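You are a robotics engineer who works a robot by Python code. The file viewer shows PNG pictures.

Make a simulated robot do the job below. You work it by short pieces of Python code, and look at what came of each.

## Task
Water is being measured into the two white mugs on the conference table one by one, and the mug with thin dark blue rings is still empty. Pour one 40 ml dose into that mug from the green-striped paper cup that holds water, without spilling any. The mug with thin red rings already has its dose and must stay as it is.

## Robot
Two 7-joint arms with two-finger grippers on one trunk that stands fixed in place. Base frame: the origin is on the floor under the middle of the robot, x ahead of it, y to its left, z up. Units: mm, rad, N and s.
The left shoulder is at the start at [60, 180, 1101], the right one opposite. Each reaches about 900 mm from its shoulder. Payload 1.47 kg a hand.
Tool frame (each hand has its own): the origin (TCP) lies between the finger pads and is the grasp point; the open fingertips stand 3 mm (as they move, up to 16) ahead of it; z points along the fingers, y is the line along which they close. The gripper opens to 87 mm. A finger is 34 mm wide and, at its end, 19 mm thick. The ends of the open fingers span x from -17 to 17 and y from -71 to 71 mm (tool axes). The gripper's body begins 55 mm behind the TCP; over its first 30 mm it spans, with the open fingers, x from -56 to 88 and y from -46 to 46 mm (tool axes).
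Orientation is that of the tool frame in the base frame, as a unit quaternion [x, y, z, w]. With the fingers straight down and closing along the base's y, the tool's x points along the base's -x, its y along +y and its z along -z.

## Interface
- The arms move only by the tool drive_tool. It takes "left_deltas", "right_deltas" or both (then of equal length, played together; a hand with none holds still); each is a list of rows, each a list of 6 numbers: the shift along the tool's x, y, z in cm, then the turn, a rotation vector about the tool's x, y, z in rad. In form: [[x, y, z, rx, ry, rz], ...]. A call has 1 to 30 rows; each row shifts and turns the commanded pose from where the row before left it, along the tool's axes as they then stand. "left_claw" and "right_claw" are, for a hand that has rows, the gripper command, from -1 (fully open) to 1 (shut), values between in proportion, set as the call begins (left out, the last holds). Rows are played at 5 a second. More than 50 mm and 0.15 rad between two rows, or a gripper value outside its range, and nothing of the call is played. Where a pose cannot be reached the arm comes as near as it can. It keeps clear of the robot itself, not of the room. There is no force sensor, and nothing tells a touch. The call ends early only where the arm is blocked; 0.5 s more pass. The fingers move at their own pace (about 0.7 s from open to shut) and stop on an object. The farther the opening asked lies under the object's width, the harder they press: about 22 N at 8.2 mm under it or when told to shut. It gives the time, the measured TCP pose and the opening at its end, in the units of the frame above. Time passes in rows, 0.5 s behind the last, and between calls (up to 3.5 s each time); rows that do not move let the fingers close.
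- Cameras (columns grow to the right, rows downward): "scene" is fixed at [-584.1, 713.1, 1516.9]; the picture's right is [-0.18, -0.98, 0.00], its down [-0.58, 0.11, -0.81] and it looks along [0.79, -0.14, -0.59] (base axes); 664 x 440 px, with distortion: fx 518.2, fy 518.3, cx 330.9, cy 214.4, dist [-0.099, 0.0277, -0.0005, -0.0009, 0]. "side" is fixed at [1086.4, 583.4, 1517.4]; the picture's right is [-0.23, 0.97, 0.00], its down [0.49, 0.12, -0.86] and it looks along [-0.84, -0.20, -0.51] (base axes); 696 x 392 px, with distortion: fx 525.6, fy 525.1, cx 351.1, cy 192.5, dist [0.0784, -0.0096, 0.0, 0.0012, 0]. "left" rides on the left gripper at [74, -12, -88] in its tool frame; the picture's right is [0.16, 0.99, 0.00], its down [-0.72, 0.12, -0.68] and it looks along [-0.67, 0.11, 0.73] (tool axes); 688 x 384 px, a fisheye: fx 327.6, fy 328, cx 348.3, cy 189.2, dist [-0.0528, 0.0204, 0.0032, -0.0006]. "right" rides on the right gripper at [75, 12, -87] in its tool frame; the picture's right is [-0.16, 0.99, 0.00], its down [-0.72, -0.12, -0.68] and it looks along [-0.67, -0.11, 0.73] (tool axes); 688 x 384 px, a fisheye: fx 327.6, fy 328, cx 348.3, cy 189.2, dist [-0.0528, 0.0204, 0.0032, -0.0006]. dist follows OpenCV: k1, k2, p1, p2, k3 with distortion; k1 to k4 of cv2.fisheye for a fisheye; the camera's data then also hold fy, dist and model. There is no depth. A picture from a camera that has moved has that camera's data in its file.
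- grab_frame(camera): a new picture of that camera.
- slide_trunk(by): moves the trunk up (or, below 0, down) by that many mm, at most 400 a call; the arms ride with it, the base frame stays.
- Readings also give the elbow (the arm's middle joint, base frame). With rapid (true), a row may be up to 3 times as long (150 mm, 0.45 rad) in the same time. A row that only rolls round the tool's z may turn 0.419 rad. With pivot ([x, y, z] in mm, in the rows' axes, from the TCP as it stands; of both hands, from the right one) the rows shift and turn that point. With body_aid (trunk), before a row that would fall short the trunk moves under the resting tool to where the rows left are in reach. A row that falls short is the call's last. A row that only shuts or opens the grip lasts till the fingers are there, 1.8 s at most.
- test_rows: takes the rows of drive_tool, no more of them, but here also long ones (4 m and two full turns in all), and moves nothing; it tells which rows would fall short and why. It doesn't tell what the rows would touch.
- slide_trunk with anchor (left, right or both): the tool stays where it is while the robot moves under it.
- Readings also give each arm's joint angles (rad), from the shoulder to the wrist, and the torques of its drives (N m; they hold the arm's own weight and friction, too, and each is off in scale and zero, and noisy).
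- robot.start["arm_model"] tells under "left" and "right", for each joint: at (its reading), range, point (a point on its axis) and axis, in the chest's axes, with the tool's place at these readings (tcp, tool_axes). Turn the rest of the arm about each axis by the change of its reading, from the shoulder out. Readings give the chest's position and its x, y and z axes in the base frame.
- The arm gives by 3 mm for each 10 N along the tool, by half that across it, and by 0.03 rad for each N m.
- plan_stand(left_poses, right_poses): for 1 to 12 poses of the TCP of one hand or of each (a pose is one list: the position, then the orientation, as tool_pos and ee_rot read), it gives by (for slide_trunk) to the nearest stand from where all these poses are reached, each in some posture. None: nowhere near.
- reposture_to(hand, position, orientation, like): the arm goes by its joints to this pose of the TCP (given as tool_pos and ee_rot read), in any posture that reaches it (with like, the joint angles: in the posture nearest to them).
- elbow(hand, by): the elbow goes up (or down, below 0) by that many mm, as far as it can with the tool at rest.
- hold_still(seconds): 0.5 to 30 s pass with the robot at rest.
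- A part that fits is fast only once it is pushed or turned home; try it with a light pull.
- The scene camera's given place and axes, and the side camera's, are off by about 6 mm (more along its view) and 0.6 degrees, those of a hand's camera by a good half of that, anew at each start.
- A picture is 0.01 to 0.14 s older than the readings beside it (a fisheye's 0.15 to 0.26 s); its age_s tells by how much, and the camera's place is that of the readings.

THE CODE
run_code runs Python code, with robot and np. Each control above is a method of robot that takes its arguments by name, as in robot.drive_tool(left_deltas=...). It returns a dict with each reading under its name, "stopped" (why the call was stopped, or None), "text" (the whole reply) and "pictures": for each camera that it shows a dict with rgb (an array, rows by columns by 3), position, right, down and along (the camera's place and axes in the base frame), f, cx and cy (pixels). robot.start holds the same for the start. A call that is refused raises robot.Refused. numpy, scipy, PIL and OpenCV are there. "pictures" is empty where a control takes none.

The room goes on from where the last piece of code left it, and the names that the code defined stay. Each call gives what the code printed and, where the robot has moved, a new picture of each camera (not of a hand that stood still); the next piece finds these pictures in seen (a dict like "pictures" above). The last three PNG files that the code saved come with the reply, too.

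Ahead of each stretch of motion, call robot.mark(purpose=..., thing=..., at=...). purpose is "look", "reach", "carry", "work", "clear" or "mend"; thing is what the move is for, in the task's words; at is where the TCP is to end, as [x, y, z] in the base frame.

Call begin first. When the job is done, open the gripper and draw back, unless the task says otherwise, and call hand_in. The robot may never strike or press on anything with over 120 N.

Request:
begin()

```text
The code runs in /workdir/runs/start0.
time: 0.0
left_tool_pos: [68.6, 581.9, 1119.3]
left_ee_rot: [0.001, 1.0, 0.0, -0.001]
left_grip_width: 86.7
left_joint angles: [1.389, -0.188, -0.129, 1.957, -0.049, 1.025, -1.503]
left_joint torques: [0.22, -12.82, 0.22, -7.32, -0.01, 0.1, 0.02]
left_elbow: [48.1, 276.0, 1454.2]
right_tool_pos: [503.5, 21.0, 1107.1]
right_ee_rot: [0.0, 1.0, 0.0, 0.0]
right_grip_width: 86.9
right_joint angles: [-0.499, 0.548, 0.035, 1.67, -0.353, 1.131, 0.716]
right_joint torques: [-5.63, -15.84, 2.63, -5.83, -0.05, 0.04, -0.16]
right_elbow: [255.0, -177.8, 1410.2]
trunk travel left (down, up): [-100.0, 130.0]
chest position: [30.7, -0.2, 1101.6]
chest axes: [[1.0, 0.0, 0.0], [0.0, 1.0, 0.0], [0.0, 0.0, 1.0]]
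at 0 s; pictures: scene, right, left, side
```

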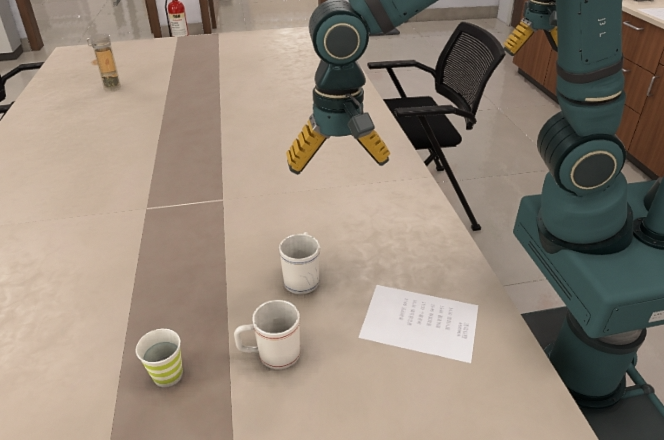

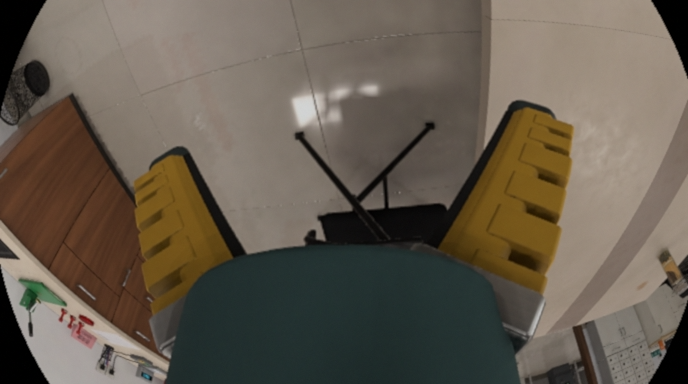

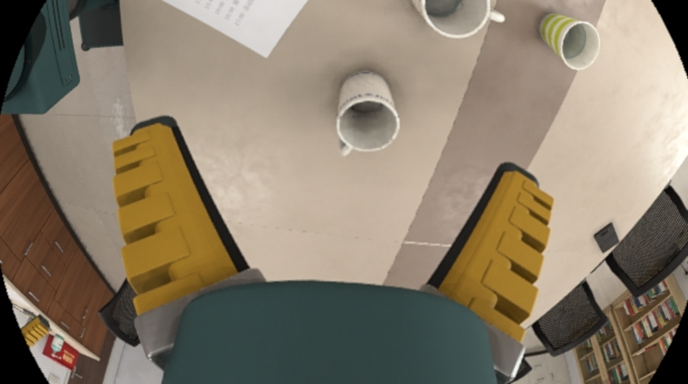

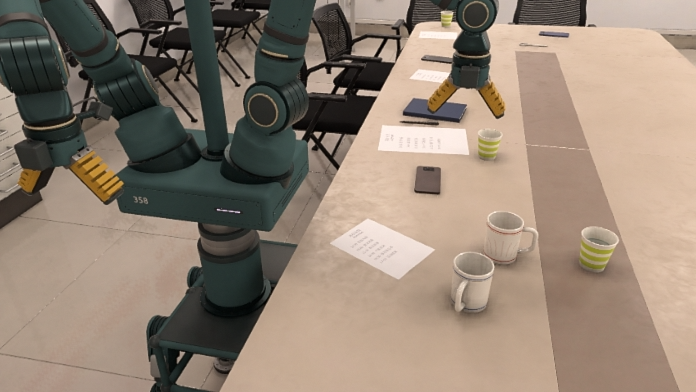

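```python
import cv2, json
from PIL import Image
S=robot.start
print(S.keys())
for k,v in S['pictures'].items():
    print(k,{a:(b if a!='rgb' else b.shape) for a,b in v.items()})
print(S['arm_model'])
def up(img,box,s,name):
    x0,y0,x1,y1=box
    c=img[y0:y1,x0:x1]
    Image.fromarray(cv2.resize(c,None,fx=s,fy=s,interpolation=cv2.INTER_CUBIC)).save(name)
P=S['pictures']
up(P['scene']['rgb'],(110,210,360,410),5,'a.png')
up(P['side']['rgb'],(420,110,640,330),5,'b.png')
up(P['left']['rgb'],(300,0,620,180),4,'c.png')
```

```text
dict_keys(['stopped', 'text', 'time', 'left_tool_pos', 'left_ee_rot', 'left_grip_width', 'left_joint angles', 'left_joint torques', 'left_elbow', 'right_tool_pos', 'right_ee_rot', 'right_grip_width', 'right_joint angles', 'right_joint torques', 'right_elbow', 'trunk travel left (down, up)', 'chest position', 'chest axes', 'pictures', 'arm_model'])
scene {'position': array([-584.1,  713.1, 1516.9]), 'right': array([-0.1779, -0.9841,  0.    ]), 'down': array([-0.5822,  0.1052, -0.8062]), 'along': array([ 0.7934, -0.1434, -0.5916]), 'f': 518.2, 'cx': 330.9, 'cy': 214.4, 'fy': 518.3, 'dist': array([-0.099 ,  0.0277, -0.0005, -0.0009,  0.    ]), 'model': 'radial', 'age_s': 0.046, 'rgb': (440, 664, 3)}
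right {'position': array([ 428.3,   34.9, 1194. ]), 'right': array([0.1577, 0.9875, 0.    ]), 'down': array([ 0.725 , -0.1158,  0.6789]), 'along': array([ 0.6704, -0.107 , -0.7342]), 'f': 327.6, 'cx': 348.3, 'cy': 189.2, 'fy': 328.0, 'dist': array([-0.0528,  0.0204,  0.0032, -0.0006]), 'model': 'fisheye', 'age_s': 0.195, 'rgb': (384, 688, 3)}
left {'position': array([  -4.9,  570.7, 1207. ]), 'right': array([-1.567e-01,  9.876e-01, -5.000e-04]), 'down': array([0.7234, 0.1151, 0.6808]), 'along': array([ 0.6725,  0.1063, -0.7325]), 'f': 327.6, 'cx': 348.3, 'cy': 189.2, 'fy': 328.0, 'dist': array([-0.0528,  0.0204,  0.0032, -0.0006]), 'model': 'fisheye', 'age_s': 0.182, 'rgb': (384, 688, 3)}
side {'position': array([1086.4,  583.4, 1517.4]), 'right': array([-0.2284,  0.9736,  0.    ]), 'down': array([ 0.4949,  0.1161, -0.8612]), 'along': array([-0.8384, -0.1967, -0.5083]), 'f': 525.6, 'cx': 351.1, 'cy': 192.5, 'fy': 525.1, 'dist': array([ 0.0784, -0.0096,  0.    ,  0.0012,  0.    ]), 'model': 'radial', 'age_s': 0.066, 'rgb': (392, 696, 3)}
{'left': {'at': [1.38946, -0.18919, -0.1295, 1.95599, -0.04835, 1.02398, -1.50325], 'range': [[-2.25147, 2.25147], [-1.46608, 2.05949], [-2.56563, 2.56563], [0.03491, 2.56563], [-2.86234, 2.86234], [-2.00713, 2.00713], [-3.00197, 3.00197]], 'point': [[30.0, 122.9, -155.6], [30.0, 179.7, 0.0], [26.3, 197.5, 107.7], [19.5, 276.0, 352.9], [25.2, 387.2, 329.0], [38.4, 581.9, 210.2], [38.4, 581.9, 140.2]], 'axis': [[0.0, 0.3429, 0.9394], [-0.9836, 0.1694, -0.0618], [0.0339, -0.163, -0.9861], [-0.9983, 0.0424, -0.0413], [-0.0577, -0.8522, 0.52], [-0.9977, 0.0676, 0.0], [0.0, 0.0001, 1.0]], 'slides': [False, False, False, False, False, False, False], 'tcp': [38.4, 581.9, 17.8], 'tool_axes': [[-1.0, 0.0, 0.0], [0.0, 1.0, -0.0001], [0.0, -0.0001,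 -1.0]]}, 'right': {'at': [-0.49986, 0.54803, 0.03491, 1.67115, -0.35308, 1.13097, 0.71628], 'range': [[-2.25147, 2.25147], [-1.46608, 2.05949], [-2.56563, 2.56563], [0.03491, 2.56563], [-2.86234, 2.86234], [-2.00713, 2.00713], [-3.00197, 3.00197]], 'point': [[30.0, -122.9, -155.6], [30.0, -179.7, 0.0], [79.9, -186.0, 96.9], [223.9, -178.6, 310.3], [317.1, -114.7, 296.4], [473.1, 21.1, 199.1], [473.1, 21.1, 129.1]], 'axis': [[0.0, 0.3429, -0.9394], [-0.4793, 0.8244, 0.301], [0.4573, -0.0581, 0.8874], [-0.5051, 0.8043, 0.3129], [0.6824, 0.5942, -0.4257], [-0.6566, 0.7542, 0.0001], [0.0, 0.0001, -1.0]], 'slides': [False, False, False, False, False, False, False], 'tcp': [473.1, 21.1, 6.7], 'tool_axes': [[-1.0, -0.0001, 0.0], [-0.0001, 1.0, 0.0001], [0.0, 0.0001, -1.0]]}}
at 0 s; pictures: a.png, b.png, c.png
```

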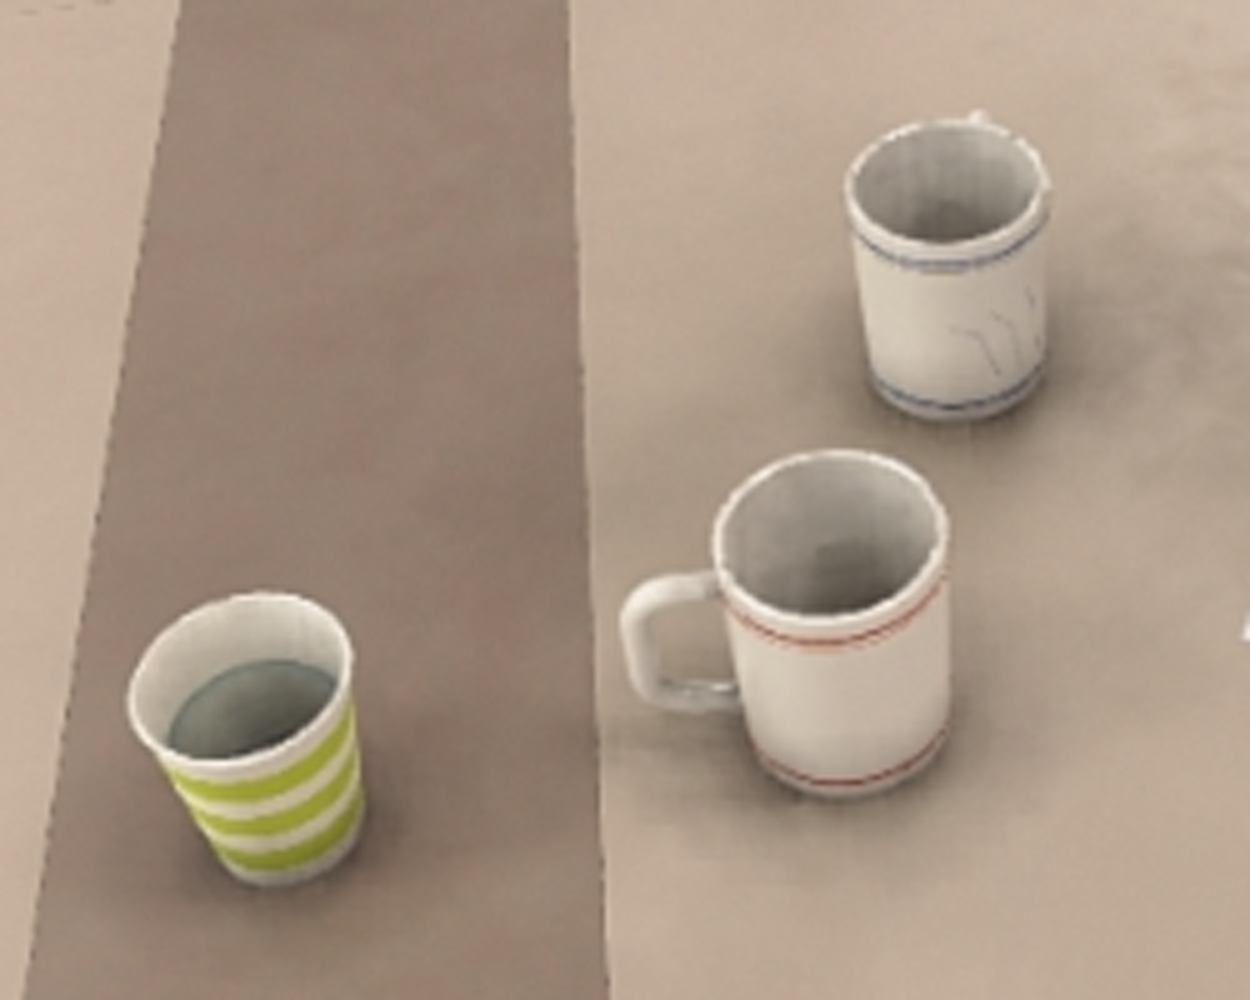

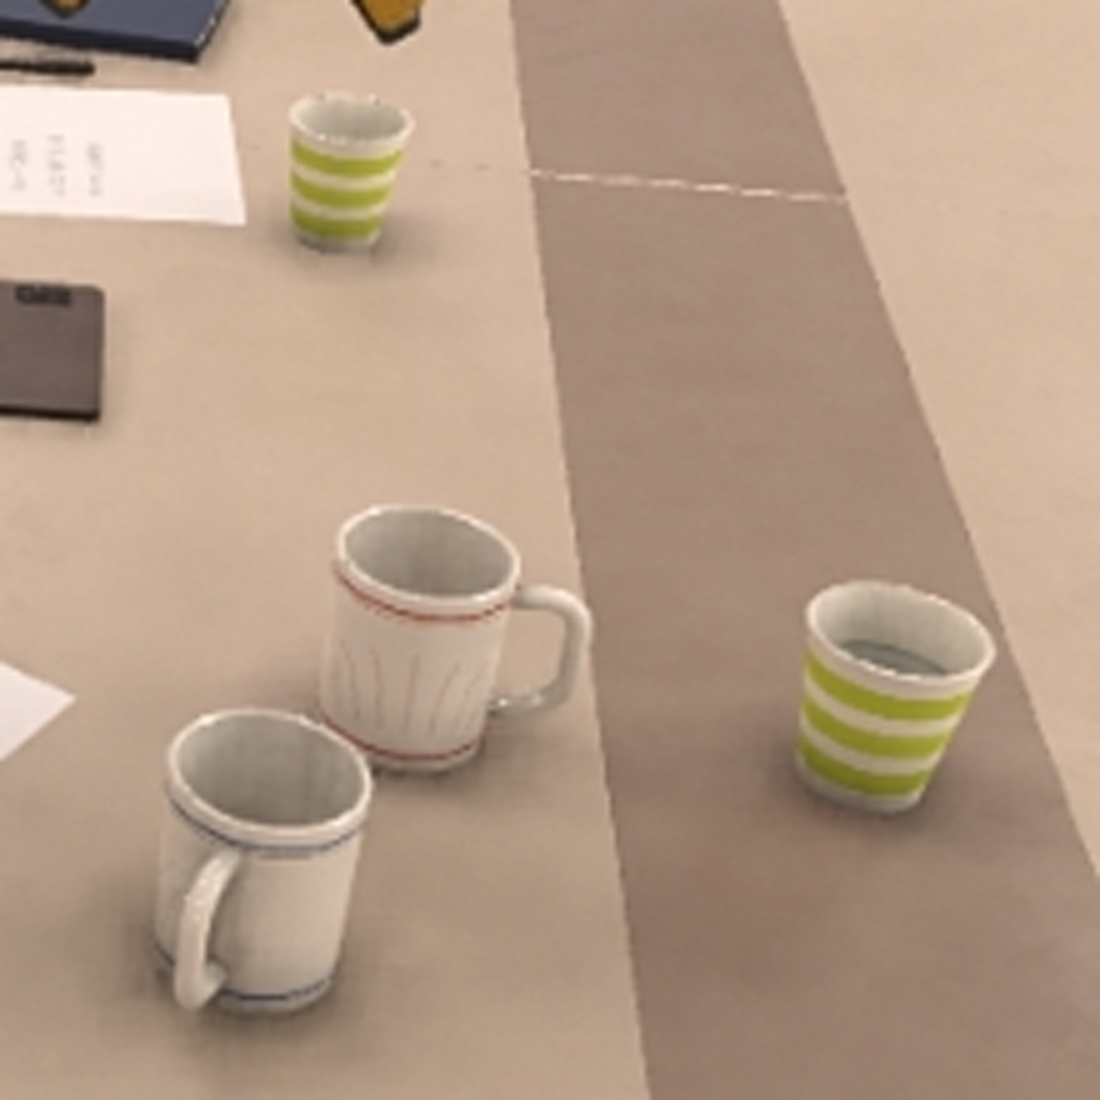

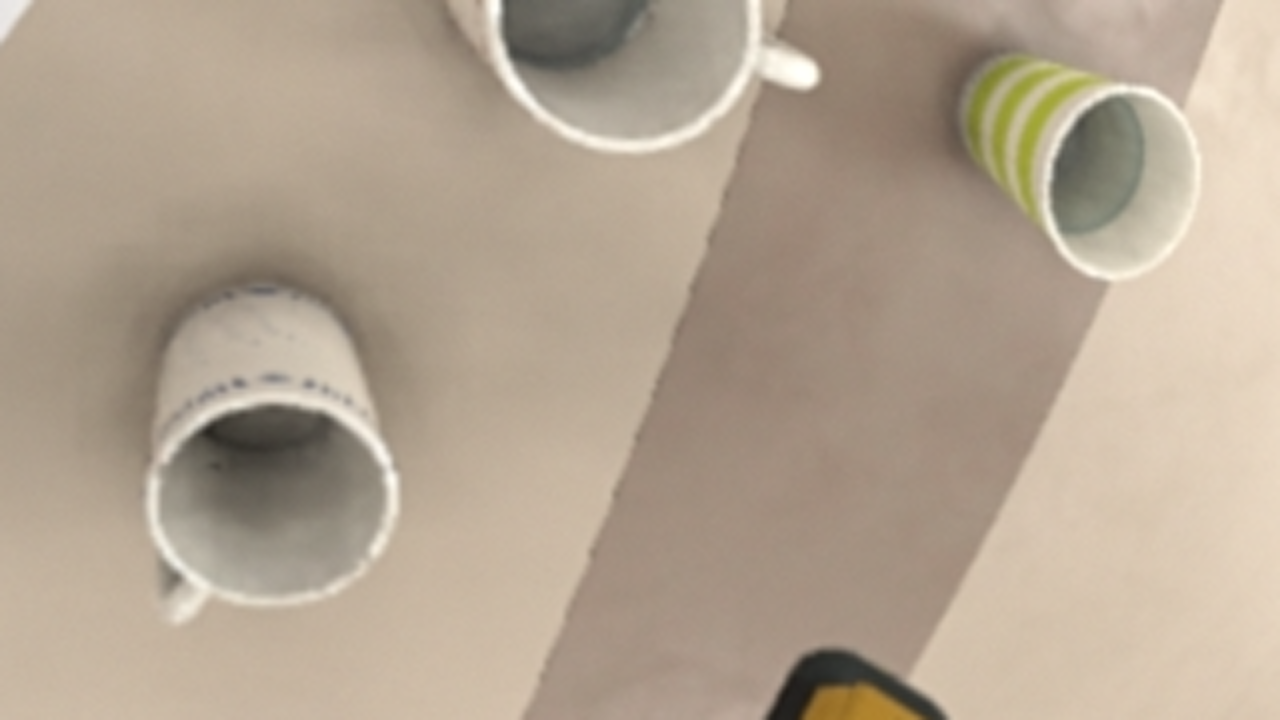

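```python
from scipy.spatial.transform import Rotation as Rot
from scipy.optimize import least_squares, brentq
def camR(c): 
    M=np.array([c['right'],c['down'],c['along']],float)
    u,s,vt=np.linalg.svd(M); return u@vt
def proj(c,X):
    X=np.atleast_2d(np.array(X,float))
    q=(X-c['position'])@camR(c).T
    d=c['dist']
    if c['model']=='fisheye':
        r=np.hypot(q[:,0],q[:,1]); th=np.arctan2(r,q[:,2])
        td=th*(1+d[0]*th**2+d[1]*th**4+d[2]*th**6+d[3]*th**8)
        x=q[:,0]/np.maximum(r,1e-9)*td; y=q[:,1]/np.maximum(r,1e-9)*td
    else:
        a=q[:,0]/q[:,2]; b=q[:,1]/q[:,2]; r2=a*a+b*b
        k=1+d[0]*r2+d[1]*r2**2+d[4]*r2**3
        x=a*k+2*d[2]*a*b+d[3]*(r2+2*a*a); y=b*k+d[2]*(r2+2*b*b)+2*d[3]*a*b
    return np.stack([c['f']*x+c['cx'],c['fy']*y+c['cy']],1)
def ray(c,uv):
    uv=np.atleast_2d(np.array(uv,float))
    K=np.array([[c['f'],0,c['cx']],[0,c['fy'],c['cy']],[0,0,1]])
    if c['model']=='fisheye':
        x=(uv[:,0]-c['cx'])/c['f']; y=(uv[:,1]-c['cy'])/c['fy']; td=np.hypot(x,y); th=td.copy(); d=c['dist']
        for i in range(30):
            f=th*(1+d[0]*th**2+d[1]*th**4+d[2]*th**6+d[3]*th**8)-td
            fp=1+3*d[0]*th**2+5*d[1]*th**4+7*d[2]*th**6+9*d[3]*th**8
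            th-=f/fp
        v=np.stack([x/np.maximum(td,1e-12)*np.sin(th),y/np.maximum(td,1e-12)*np.sin(th),np.cos(th)],1)
    else:
        n=cv2.undistortPoints(uv.reshape(-1,1,2),K,np.array(c['dist'])).reshape(-1,2)
        v=np.c_[n,np.ones(len(n))]
    v=v@camR(c); return v/np.linalg.norm(v,axis=1)[:,None]
def onz(c,uv,z):
    r=ray(c,uv); t=(z-c['position'][2])/r[:,2]; return c['position']+r*t[:,None]
def tri(obs):
    A=np.zeros((3,3));b=np.zeros(3)
    for c,uv in obs:
        r=ray(c,uv)[0]; M=np.eye(3)-np.outer(r,r); A+=M; b+=M@c['position']
    X=np.linalg.solve(A,b)
    return X,[np.round(proj(c,X)[0]-uv,1) for c,uv in obs]
def avg(cam,n=12):
    fs=[robot.grab_frame(camera=cam) for i in range(n)]
    ps=[f['pictures'][cam] for f in fs]
    c=dict(ps[0]); c['rgb']=np.mean([p['rgb'].astype(float) for p in ps],0); 
    return c,fs[-1]
A0={}
for cam in ['scene','side','left']:
    A0[cam],f=avg(cam,8)
    print(cam,f['text'][:200], np.std(A0[cam]['rgb']-P[cam]['rgb']))
sc,sd,lf=A0['scene'],A0['side'],A0['left']
def f5(x,y,o,s): return np.array([o[0]+(x+.5)/s-.5,o[1]+(y+.5)/s-.5])
print('cup',tri([(sc,f5(241,680,(110,210),5)),(sd,f5(897,632,(420,110),5)),(lf,f5(1121,182,(300,0),4))]))
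print('blue',tri([(sc,f5(947,184,(110,210),5)),(sd,f5(270,770,(420,110),5)),(lf,f5(273,498,(300,0),4))]))
print('red',tri([(sc,f5(830,537,(110,210),5)),(sd,f5(428,556,(420,110),5))]))
print('paper',tri([(sc,(377,285)),(sd,(397,279.5))]),tri([(sc,(359,338)),(sd,(434.5,249.5))]),tri([(sc,(478,305)),(sd,(331,242))]),tri([(sc,(471,362)),(sd,(367,218))]))
```

```text
scene taken 0.8116158089805865
side taken 1.447375255338074
left taken 1.4749418411335065
cup (array([ 19.21289842, 897.06549357, 833.54336846]), [array([ 1.4, -0.9]), array([1.1, 0.5]), array([ 0.6, -1.2])])
blue (array([208.03715126, 631.37681454, 852.8161604 ]), [array([1.6, 0.9]), array([ 0.4, -0. ]), array([1.5, 1.9])])
red (array([ 31.78549857, 696.42046141, 851.78925653]), [array([ 1., -0.]), array([0.8, 0.1])])
paper (array([175.22801712, 475.83128764, 753.63388165]), [array([ 0.6, -0.2]), array([0.6, 0.2])]) (array([ 42.72652403, 545.38459725, 752.67203601]), [array([ 0.2, -0. ]), array([0.2, 0. ])]) (array([ 76.14201285, 294.0382378 , 757.89274508]), [array([-0.9,  0.4]), array([-0.7, -0.4])]) (array([-52.1215872 , 359.16115322, 754.88341083]), [array([-0.1,  0. ]), array([-0.1, -0. ])])
at 0 s; pictures: none, as the robot has not moved
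```

```python
def crop(c,box,s,curves=(),name=None,pts=(),gain=1.0):
    x0,y0,x1,y1=box
    im=np.clip(np.array(c['rgb'],float)[y0:y1,x0:x1]*gain,0,255).astype(np.float32)
    im=np.clip(cv2.resize(im,None,fx=s,fy=s,interpolation=cv2.INTER_CUBIC),0,255).astype(np.uint8).copy()
    for X,col in curves:
        uv=(proj(c,X)-[x0,y0]+.5)*s-.5
        for p in uv:
            if np.all(np.abs(p)<1e4): cv2.circle(im,(int(round(p[0])),int(round(p[1]))),1,col,-1)
    for uv,col in pts:
        for p in (np.atleast_2d(uv)-[x0,y0]+.5)*s-.5:
            cv2.circle(im,(int(round(p[0])),int(round(p[1]))),2,col,-1)
    if name: Image.fromarray(im).save(name)
    return im
def circ(x,y,z,r,n=72):
    t=np.linspace(0,2*np.pi,n,endpoint=False); return np.c_[x+r*np.cos(t),y+r*np.sin(t),np.full(n,z)]
crop(sc,(125,320,195,395),14,name='a.png')
crop(sd,(568,215,632,280),16,name='b.png')
crop(lf,(532,5,608,77),14,name='c.png')
```

```text
at 0 s; pictures: a.png, b.png, c.png
```

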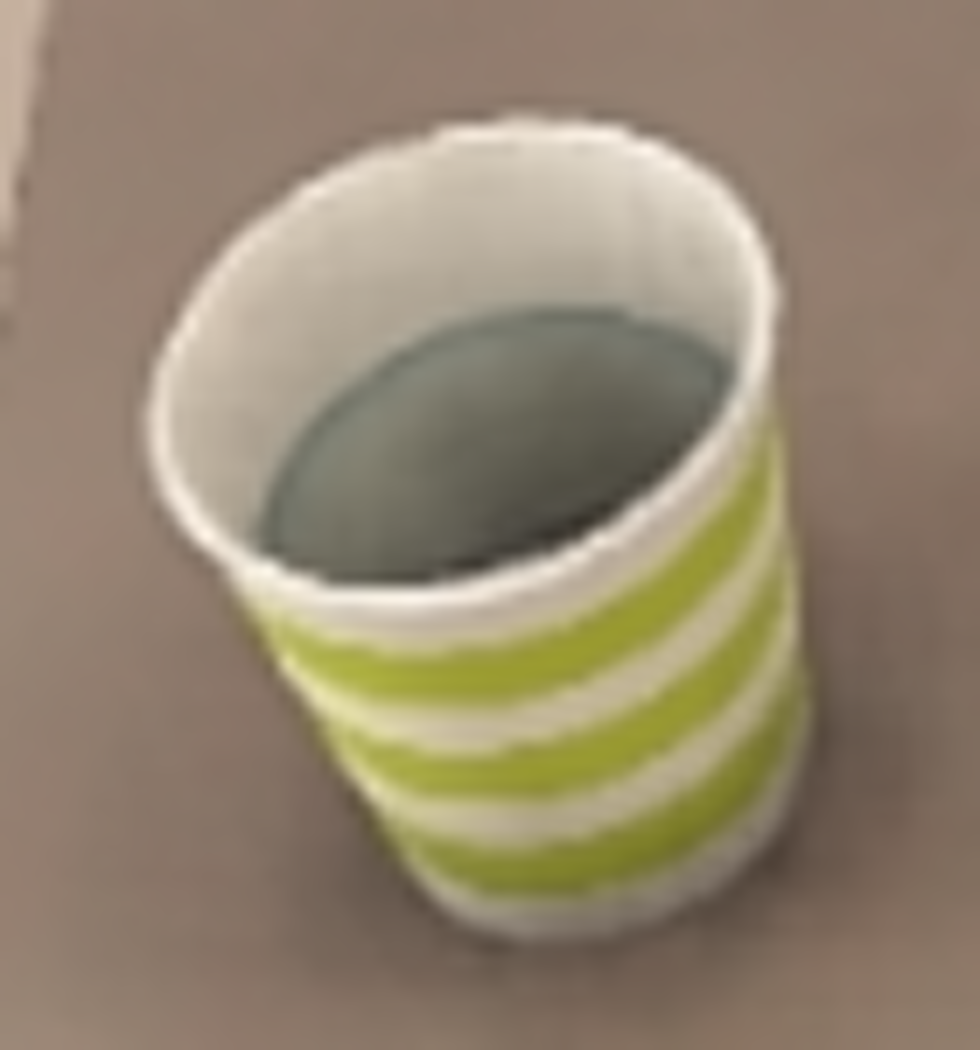

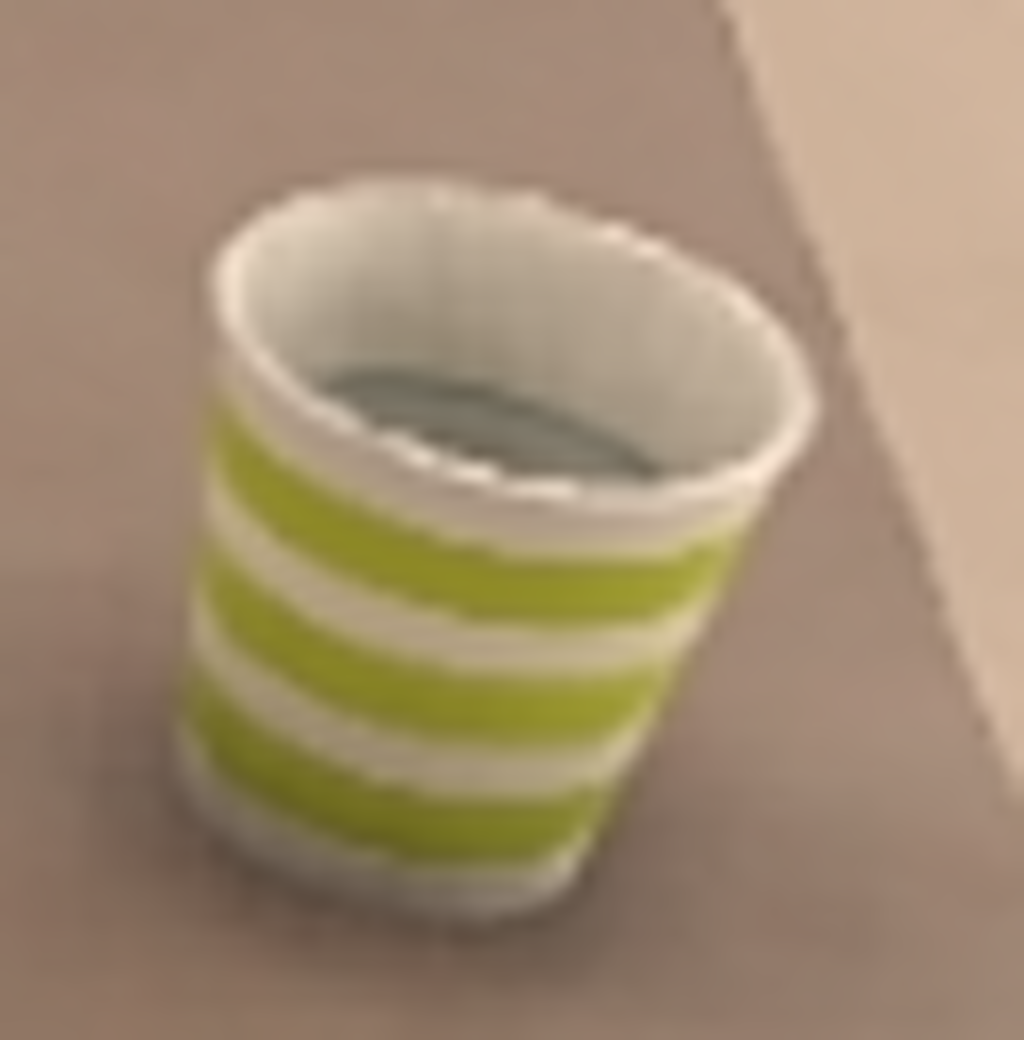

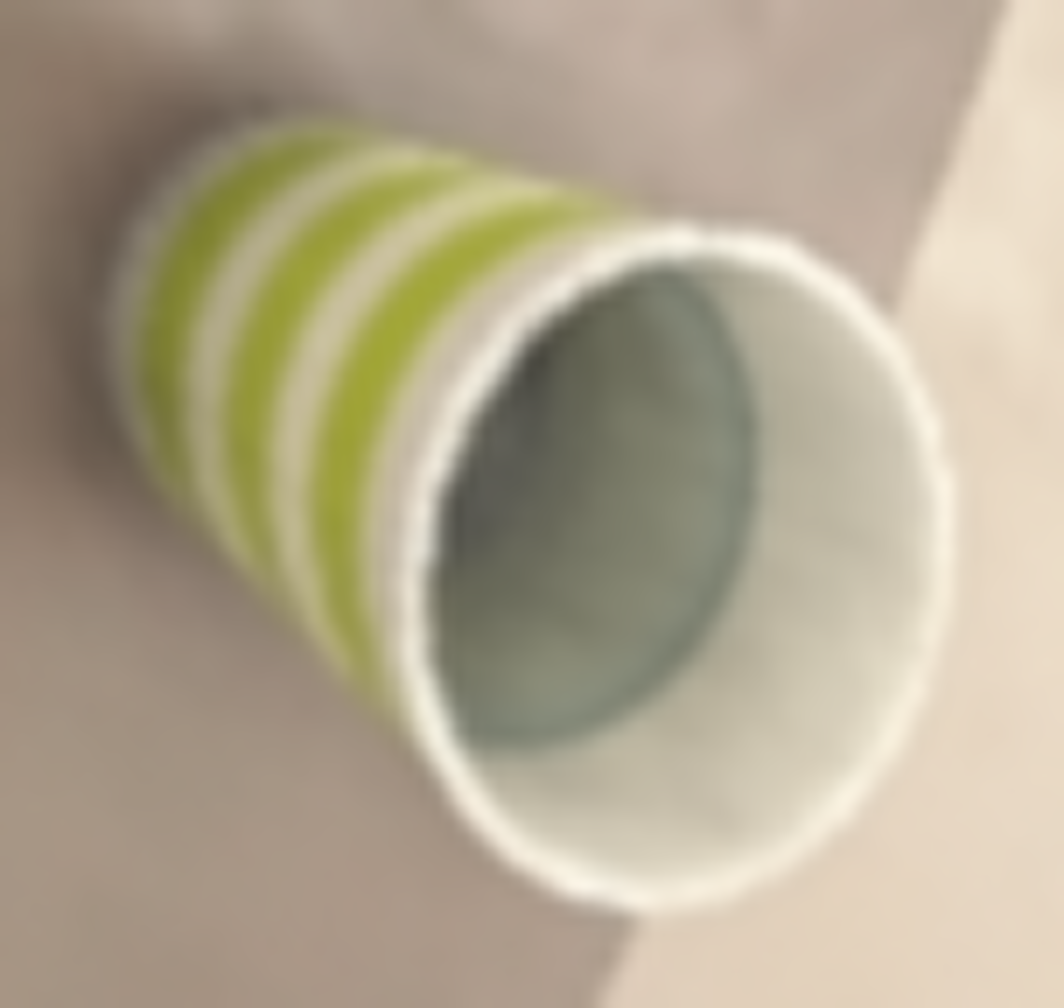

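```python
from scipy.ndimage import map_coordinates
def px(l,o,s): return np.array([f5(x,y,o,s) for x,y in l])
def dcurve(c,X,uv):
    p=proj(c,X); 
    d=np.linalg.norm(uv[:,None]-p[None],axis=2); i=d.argmin(1)
    t=p[(i+1)%len(p)]-p[i-1]; t/=np.linalg.norm(t,axis=1)[:,None]
    e=uv-p[i]; return e[:,0]*t[:,1]-e[:,1]*t[:,0]
def snap(c,X,mode,w=2.0,chan=None,mask=None):
    p=proj(c,X); t=np.roll(p,-1,0)-np.roll(p,1,0); t/=np.linalg.norm(t,axis=1)[:,None]
    n=np.c_[t[:,1],-t[:,0]]
    if np.mean(np.sum((p-p.mean(0))*n,1))<0: n=-n
    im=np.array(c['rgb'],float); g=im.mean(2) if chan is None else im@np.array(chan,float)
    s=np.arange(-w,w+.01,0.1); out=[]
    for i in range(len(p)):
        if mask is not None and not mask[i]: continue
        v=0
        for k in (-.7,0,.7):
            q=p[i]+k*t[i]+s[:,None]*n[i]
            v=v+map_coordinates(g,[q[:,1],q[:,0]],order=3,mode='nearest')/3
        if mode=='ridge': m=v
        elif mode=='up': m=np.gradient(v)
        elif mode=='down': m=-np.gradient(v)
        j=m.argmax()
        if 0<j<len(s)-1: out.append(p[i]+s[j]*n[i])
    return np.array(out)
cams={'sc':sc,'sd':sd,'lf':lf}
obs={}
obs['cuprim']={'sc':px([(530,130),(640,145),(720,200),(765,290),(750,380),(690,470),(600,540),(490,585),(380,598),(280,580),(200,520),(158,420),(190,330),(260,240),(350,180),(440,142)],(125,320),14),
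 'sd':px([(228,280),(270,222),(350,192),(440,192),(540,205),(620,232),(730,295),(790,365),(805,410),(760,465),(650,492),(550,488),(480,470),(400,440),(320,400),(255,345)],(568,215),16),
 'lf':px([(690,240),(780,255),(860,310),(920,400),(943,520),(925,650),(870,770),(780,860),(670,898),(570,878),(480,810),(425,700),(413,590),(435,470),(490,365),(580,280)],(532,5),14)}
obs['cupwater']={'sc':px([(255,530),(280,455),(340,392),(420,340),(500,312),(580,305),(660,320),(725,352)],(125,320),14),
 'sd':px([(320,377),(380,366),(450,373),(520,392),(590,422),(655,462)],(568,215),16),
 'lf':px([(690,275),(738,340),(760,430),(755,520),(722,610),(665,688),(590,740),(510,755)],(532,5),14)}
obs['cupbot']={'sc':px([(450,912),(520,938),(600,935),(680,905),(750,850),(800,780)],(125,320),14),
 'sd':px([(185,790),(240,850),(320,893),(410,915),(490,917),(555,897)],(568,215),16),
 'lf':px([(250,125),(180,175),(128,245),(108,320),(118,400)],(532,5),14)}
for k in cams:
    c=cams[k]
    def res(p): return dcurve(c,circ(p[0],p[1],833.5,p[2],720),obs['cuprim'][k])
    r=least_squares(res,[19,897,37]); x,y,R=r.x
    sn=snap(c,circ(x,y,833.5,R,48),'ridge',1.5); obs['cuprim'][k]=sn
    r=least_squares(res,r.x,loss='soft_l1',f_scale=.3); x,y,R=r.x
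    def resb(p): return dcurve(c,circ(x,y,p[0],p[1],720),obs['cupbot'][k])
    rb=least_squares(resb,[753,26])
    def resw(p): return dcurve(c,circ(x,y,p[0],p[1],720),obs['cupwater'][k])
    rw=least_squares(resw,[808,33])
    print(k,r.x.round(1),np.std(r.fun).round(2),'bot',rb.x.round(1),np.std(rb.fun).round(2),'water',rw.x.round(1),np.std(rw.fun).round(2))
crop(sc,(225,225,330,375),7,name='a.png')
crop(sd,(440,200,545,320),9,name='b.png')
crop(lf,(325,60,410,165),10,name='c.png')
```

```text
sc [ 18.5 899.7  35.6] 0.12 bot [754.8  26.6] 0.18 water [805.7  31.7] 0.18
sd [ 17.4 896.1  35.3] 0.15 bot [753.8  26.3] 0.02 water [808.9  28.4] 0.12
lf [ 21.4 898.6  36.1] 0.18 bot [754.9  26.6] 0.21 water [806.6  30.9] 0.21
at 0 s; pictures: a.png, b.png, c.png
```

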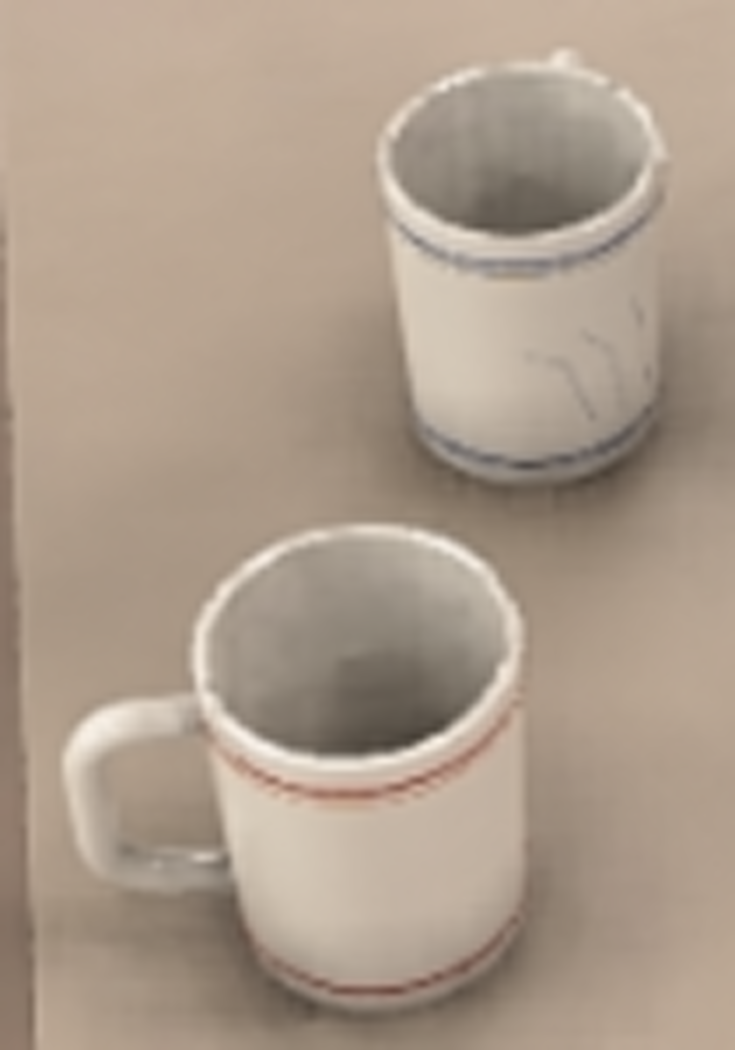

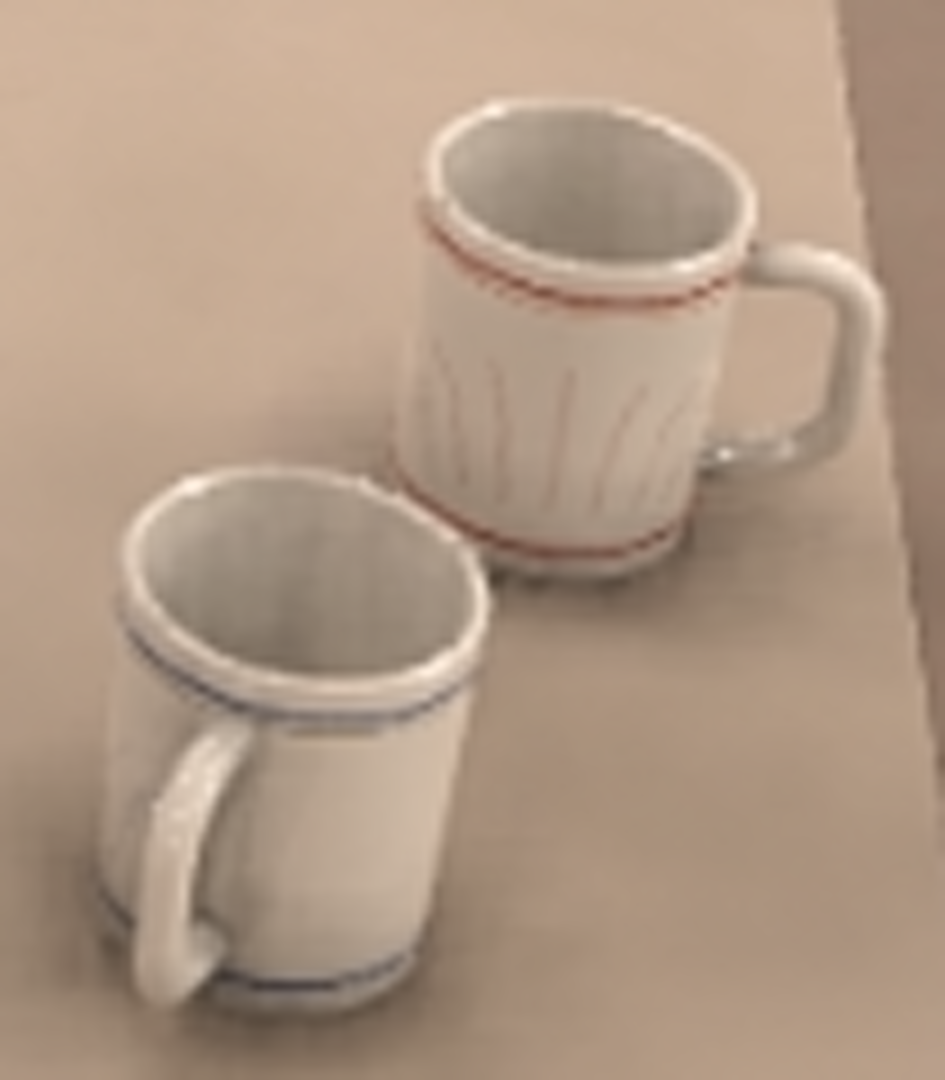

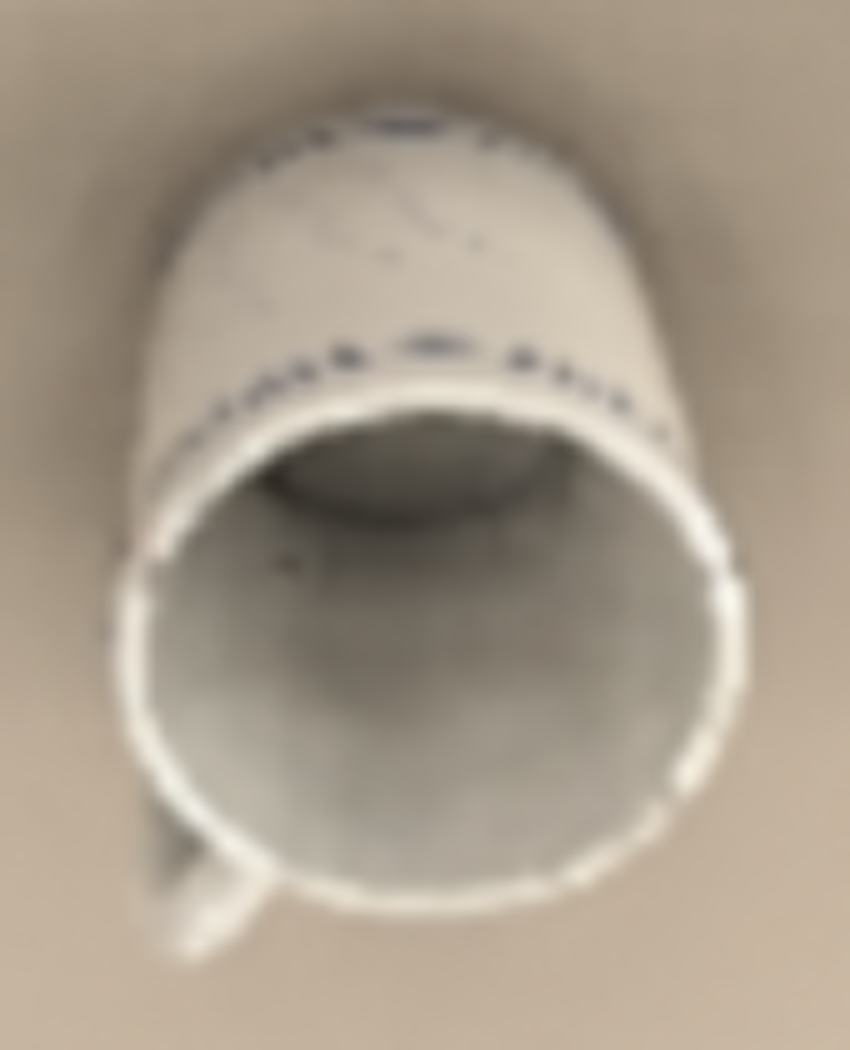

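```python
def fitc(c,uv,z,p0):
    r=least_squares(lambda p:dcurve(c,circ(p[0],p[1],z,p[2],720),uv),p0,loss='soft_l1',f_scale=.3); return r.x
init={'bluerim':{'sc':px([(383,160),(520,62),(660,150),(520,243),(420,215),(620,215)],(225,225),7),
 'sd':px([(130,560),(280,470),(483,605),(340,688),(200,655),(420,510)],(440,200),9),
 'lf':px([(130,650),(430,393),(732,640),(430,902),(220,475),(640,840)],(325,60),10)},
 'redrim':{'sc':px([(200,660),(365,527),(520,640),(345,765),(250,565),(470,720)],(225,225),7),
 'sd':px([(432,170),(550,102),(750,210),(630,272),(490,235),(690,140)],(440,200),9),
 'lf':px([(497,40),(540,118),(630,146),(710,115),(754,40)],(300,0),4)}}
for nm,p0 in (('bluerim',[208,631,38]),('redrim',[32,696,38])):
    obs[nm]={}
    for k,c in cams.items():
        p=fitc(c,init[nm][k],852.5,p0)
        X=circ(p[0],p[1],852.5,p[2],48); m=proj(c,X)[:,1]>2.5
        obs[nm][k]=snap(c,X,'ridge',1.5,mask=m); p=fitc(c,obs[nm][k],852.5,p); print(nm,k,p.round(1))
obs['bluebot']={'sc':px([(430,450),(480,479),(540,486),(600,472),(645,435)],(225,225),7),'sd':px([(230,1003),(290,1011),(350,1005),(400,982)],(440,200),9)}
obs['redbot']={'sc':px([(260,965),(310,1000),(370,1011),(440,1000),(500,965)],(225,225),7),'sd':px([(520,570),(580,578),(640,570),(675,548)],(440,200),9)}
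pts={'p1':{'sc':(377,285),'sd':(397,279.5),'lf':(267,57.5)},'p2':{'sc':(359,338),'sd':(434.5,249.5)},'p3':{'sc':(478,305),'sd':(331,242)},'p4':{'sc':(471,362),'sd':(367,218)}}
def adj(c,d):
    c=dict(c); R=Rot.from_rotvec(d[3:6]).as_matrix()
    c['position']=c['position']+d[:3]
    for a in ('right','down','along'): c[a]=R@c[a]
    return c
def unpack(p):
    cs={k:adj(cams[k],p[6*i:6*i+6]) for i,k in enumerate(['sc','sd','lf'])}
    return cs,p[18:]
def resall(p):
    cs,q=unpack(p)
    zt,cx_,cy_,ch,cR,cr,bx,by,rx,ry,mh,mR,mr,wz,wr=q[:15]
    C={'cuprim':(cx_,cy_,zt+ch,cR),'cupbot':(cx_,cy_,zt,cr),'cupwater':(cx_,cy_,zt+wz,wr),'bluerim':(bx,by,zt+mh,mR),'redrim':(rx,ry,zt+mh,mR),'bluebot':(bx,by,zt,mr),'redbot':(rx,ry,zt,mr)}
    r=[]
    for nm,a in C.items():
        for k,uv in obs[nm].items(): r.append(dcurve(cs[k],circ(*a,360),uv)/(0.6 if 'rim' in nm else .5))
    for i,(nm,o) in enumerate(pts.items()):
        for k,uv in o.items(): r.append((proj(cs[k],[q[15+2*i],q[16+2*i],zt])[0]-uv)/1.0)
    for i,s in enumerate([1,1,.55]):
        r.append(p[6*i:6*i+3]/(4*s)); r.append(p[6*i+3:6*i+6]/(0.006*s))
    return np.concatenate(r)
p0=np.r_[np.zeros(18),754,19,898,79,35.6,26.5,208,631,32,696,99,38,35,52,31,175,476,43,545,76,294,-52,359]
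r=least_squares(resall,p0,loss='soft_l1',x_scale=np.r_[np.tile([1,1,1,.001,.001,.001],3),np.ones(23)])
print(r.x[:18].round(4).reshape(3,6)); print(dict(zip('zt,cx,cy,ch,cR,cr,bx,by,rx,ry,mh,mR,mr,wz,wr'.split(','),r.x[18:33].round(1))), np.std(r.fun))
print(np.sqrt(np.diag(np.linalg.inv(r.jac.T@r.jac)))[18:33].round(1))
CS,G=unpack(r.x); BA=r.x.copy()
print('red handle',tri([(CS['sc'],f5(72,770,(225,225),7)),(CS['sd'],f5(872,300,(440,200),9)),(CS['lf'],f5(805,75,(300,0),4))]))
print('blue handle',tri([(CS['sd'],f5(175,810,(440,200),9)),(CS['lf'],f5(195,940,(325,60),10))]))
print('cup2',onz(CS['sd'],f5(338,235,(420,110),5),754),'phone',onz(CS['sd'],(428,180),760))
print('edge',onz(CS['sd'],[(222,390),(300,250)],754))
```

```text
bluerim sc [212.7 634.6  38.9]
bluerim sd [207.9 630.4  38.2]
bluerim lf [207.9 629.4  38.5]
redrim sc [ 32.5 698.4  38.6]
redrim sd [ 30.2 694.6  38.5]
redrim lf [ 30.6 696.   38.5]
[[ 1.3273e+00 -2.3665e+00 -9.7670e-01  8.2000e-03  3.2000e-03 -1.0400e-02]
 [ 6.0420e-01 -1.2464e+00  2.4947e+00 -4.2000e-03 -6.0000e-04 -3.9000e-03]
 [-5.8100e-01  1.0892e+00 -3.5790e-01 -4.8000e-03  1.1000e-03  5.2000e-03]]
{'zt': np.float64(754.3), 'cx': np.float64(18.6), 'cy': np.float64(896.4), 'ch': np.float64(79.1), 'cR': np.float64(35.6), 'cr': np.float64(26.4), 'bx': np.float64(206.3), 'by': np.float64(629.8), 'rx': np.float64(28.9), 'ry': np.float64(695.2), 'mh': np.float64(98.0), 'mR': np.float64(38.4), 'mr': np.float64(36.2), 'wz': np.float64(52.4), 'wr': np.float64(30.8)} 0.3915983541847051
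[3.  2.3 2.7 1.  0.2 0.7 2.1 2.5 2.  2.4 0.9 0.2 0.7 1.3 0.7]
red handle (array([ 27.92415879, 766.4836732 , 825.4340775 ]), [array([ 0.5, -1.2]), array([0. , 0.8]), array([ 1.2, -1.4])])
blue handle (array([269.40420316, 607.56186614, 832.85787003]), [array([0.7, 0. ]), array([-0.9, -0.1])])
cup2 [[-494.69405951  663.18380662  754.        ]] phone [[-288.40758214  495.10796366  760.        ]]
edge [[530.24446652 219.96176602 754.        ]
 [115.96231416 228.19001134 754.        ]]
at 0 s; pictures: none, as the robot has not moved
```

```python
def T(r,h='left'): return np.array(r[h+'_tool_pos'],float),Rot.from_quat(r[h+'_ee_rot']).as_matrix()
p0_,R0_=T(S)
gr=np.array([[0,y,z] for y in range(-70,71,10) for z in range(-90,21,10)],float)
ax=np.array([[0,0,z] for z in range(-200,21,1)]+[[0,y,0] for y in range(-70,71)],float)
crop(CS['sc'],(270,0,410,185),6,[(p0_+gr@R0_.T,(255,0,0)),(p0_+ax@R0_.T,(0,0,255))],name='a.png')
crop(CS['sd'],(415,0,520,125),9,[(p0_+gr@R0_.T,(255,0,0)),(p0_+ax@R0_.T,(0,0,255))],name='b.png')
crop(sd,(0,0,320,260),4,name='c.png')
```

```text
at 0 s; pictures: a.png, b.png, c.png
```

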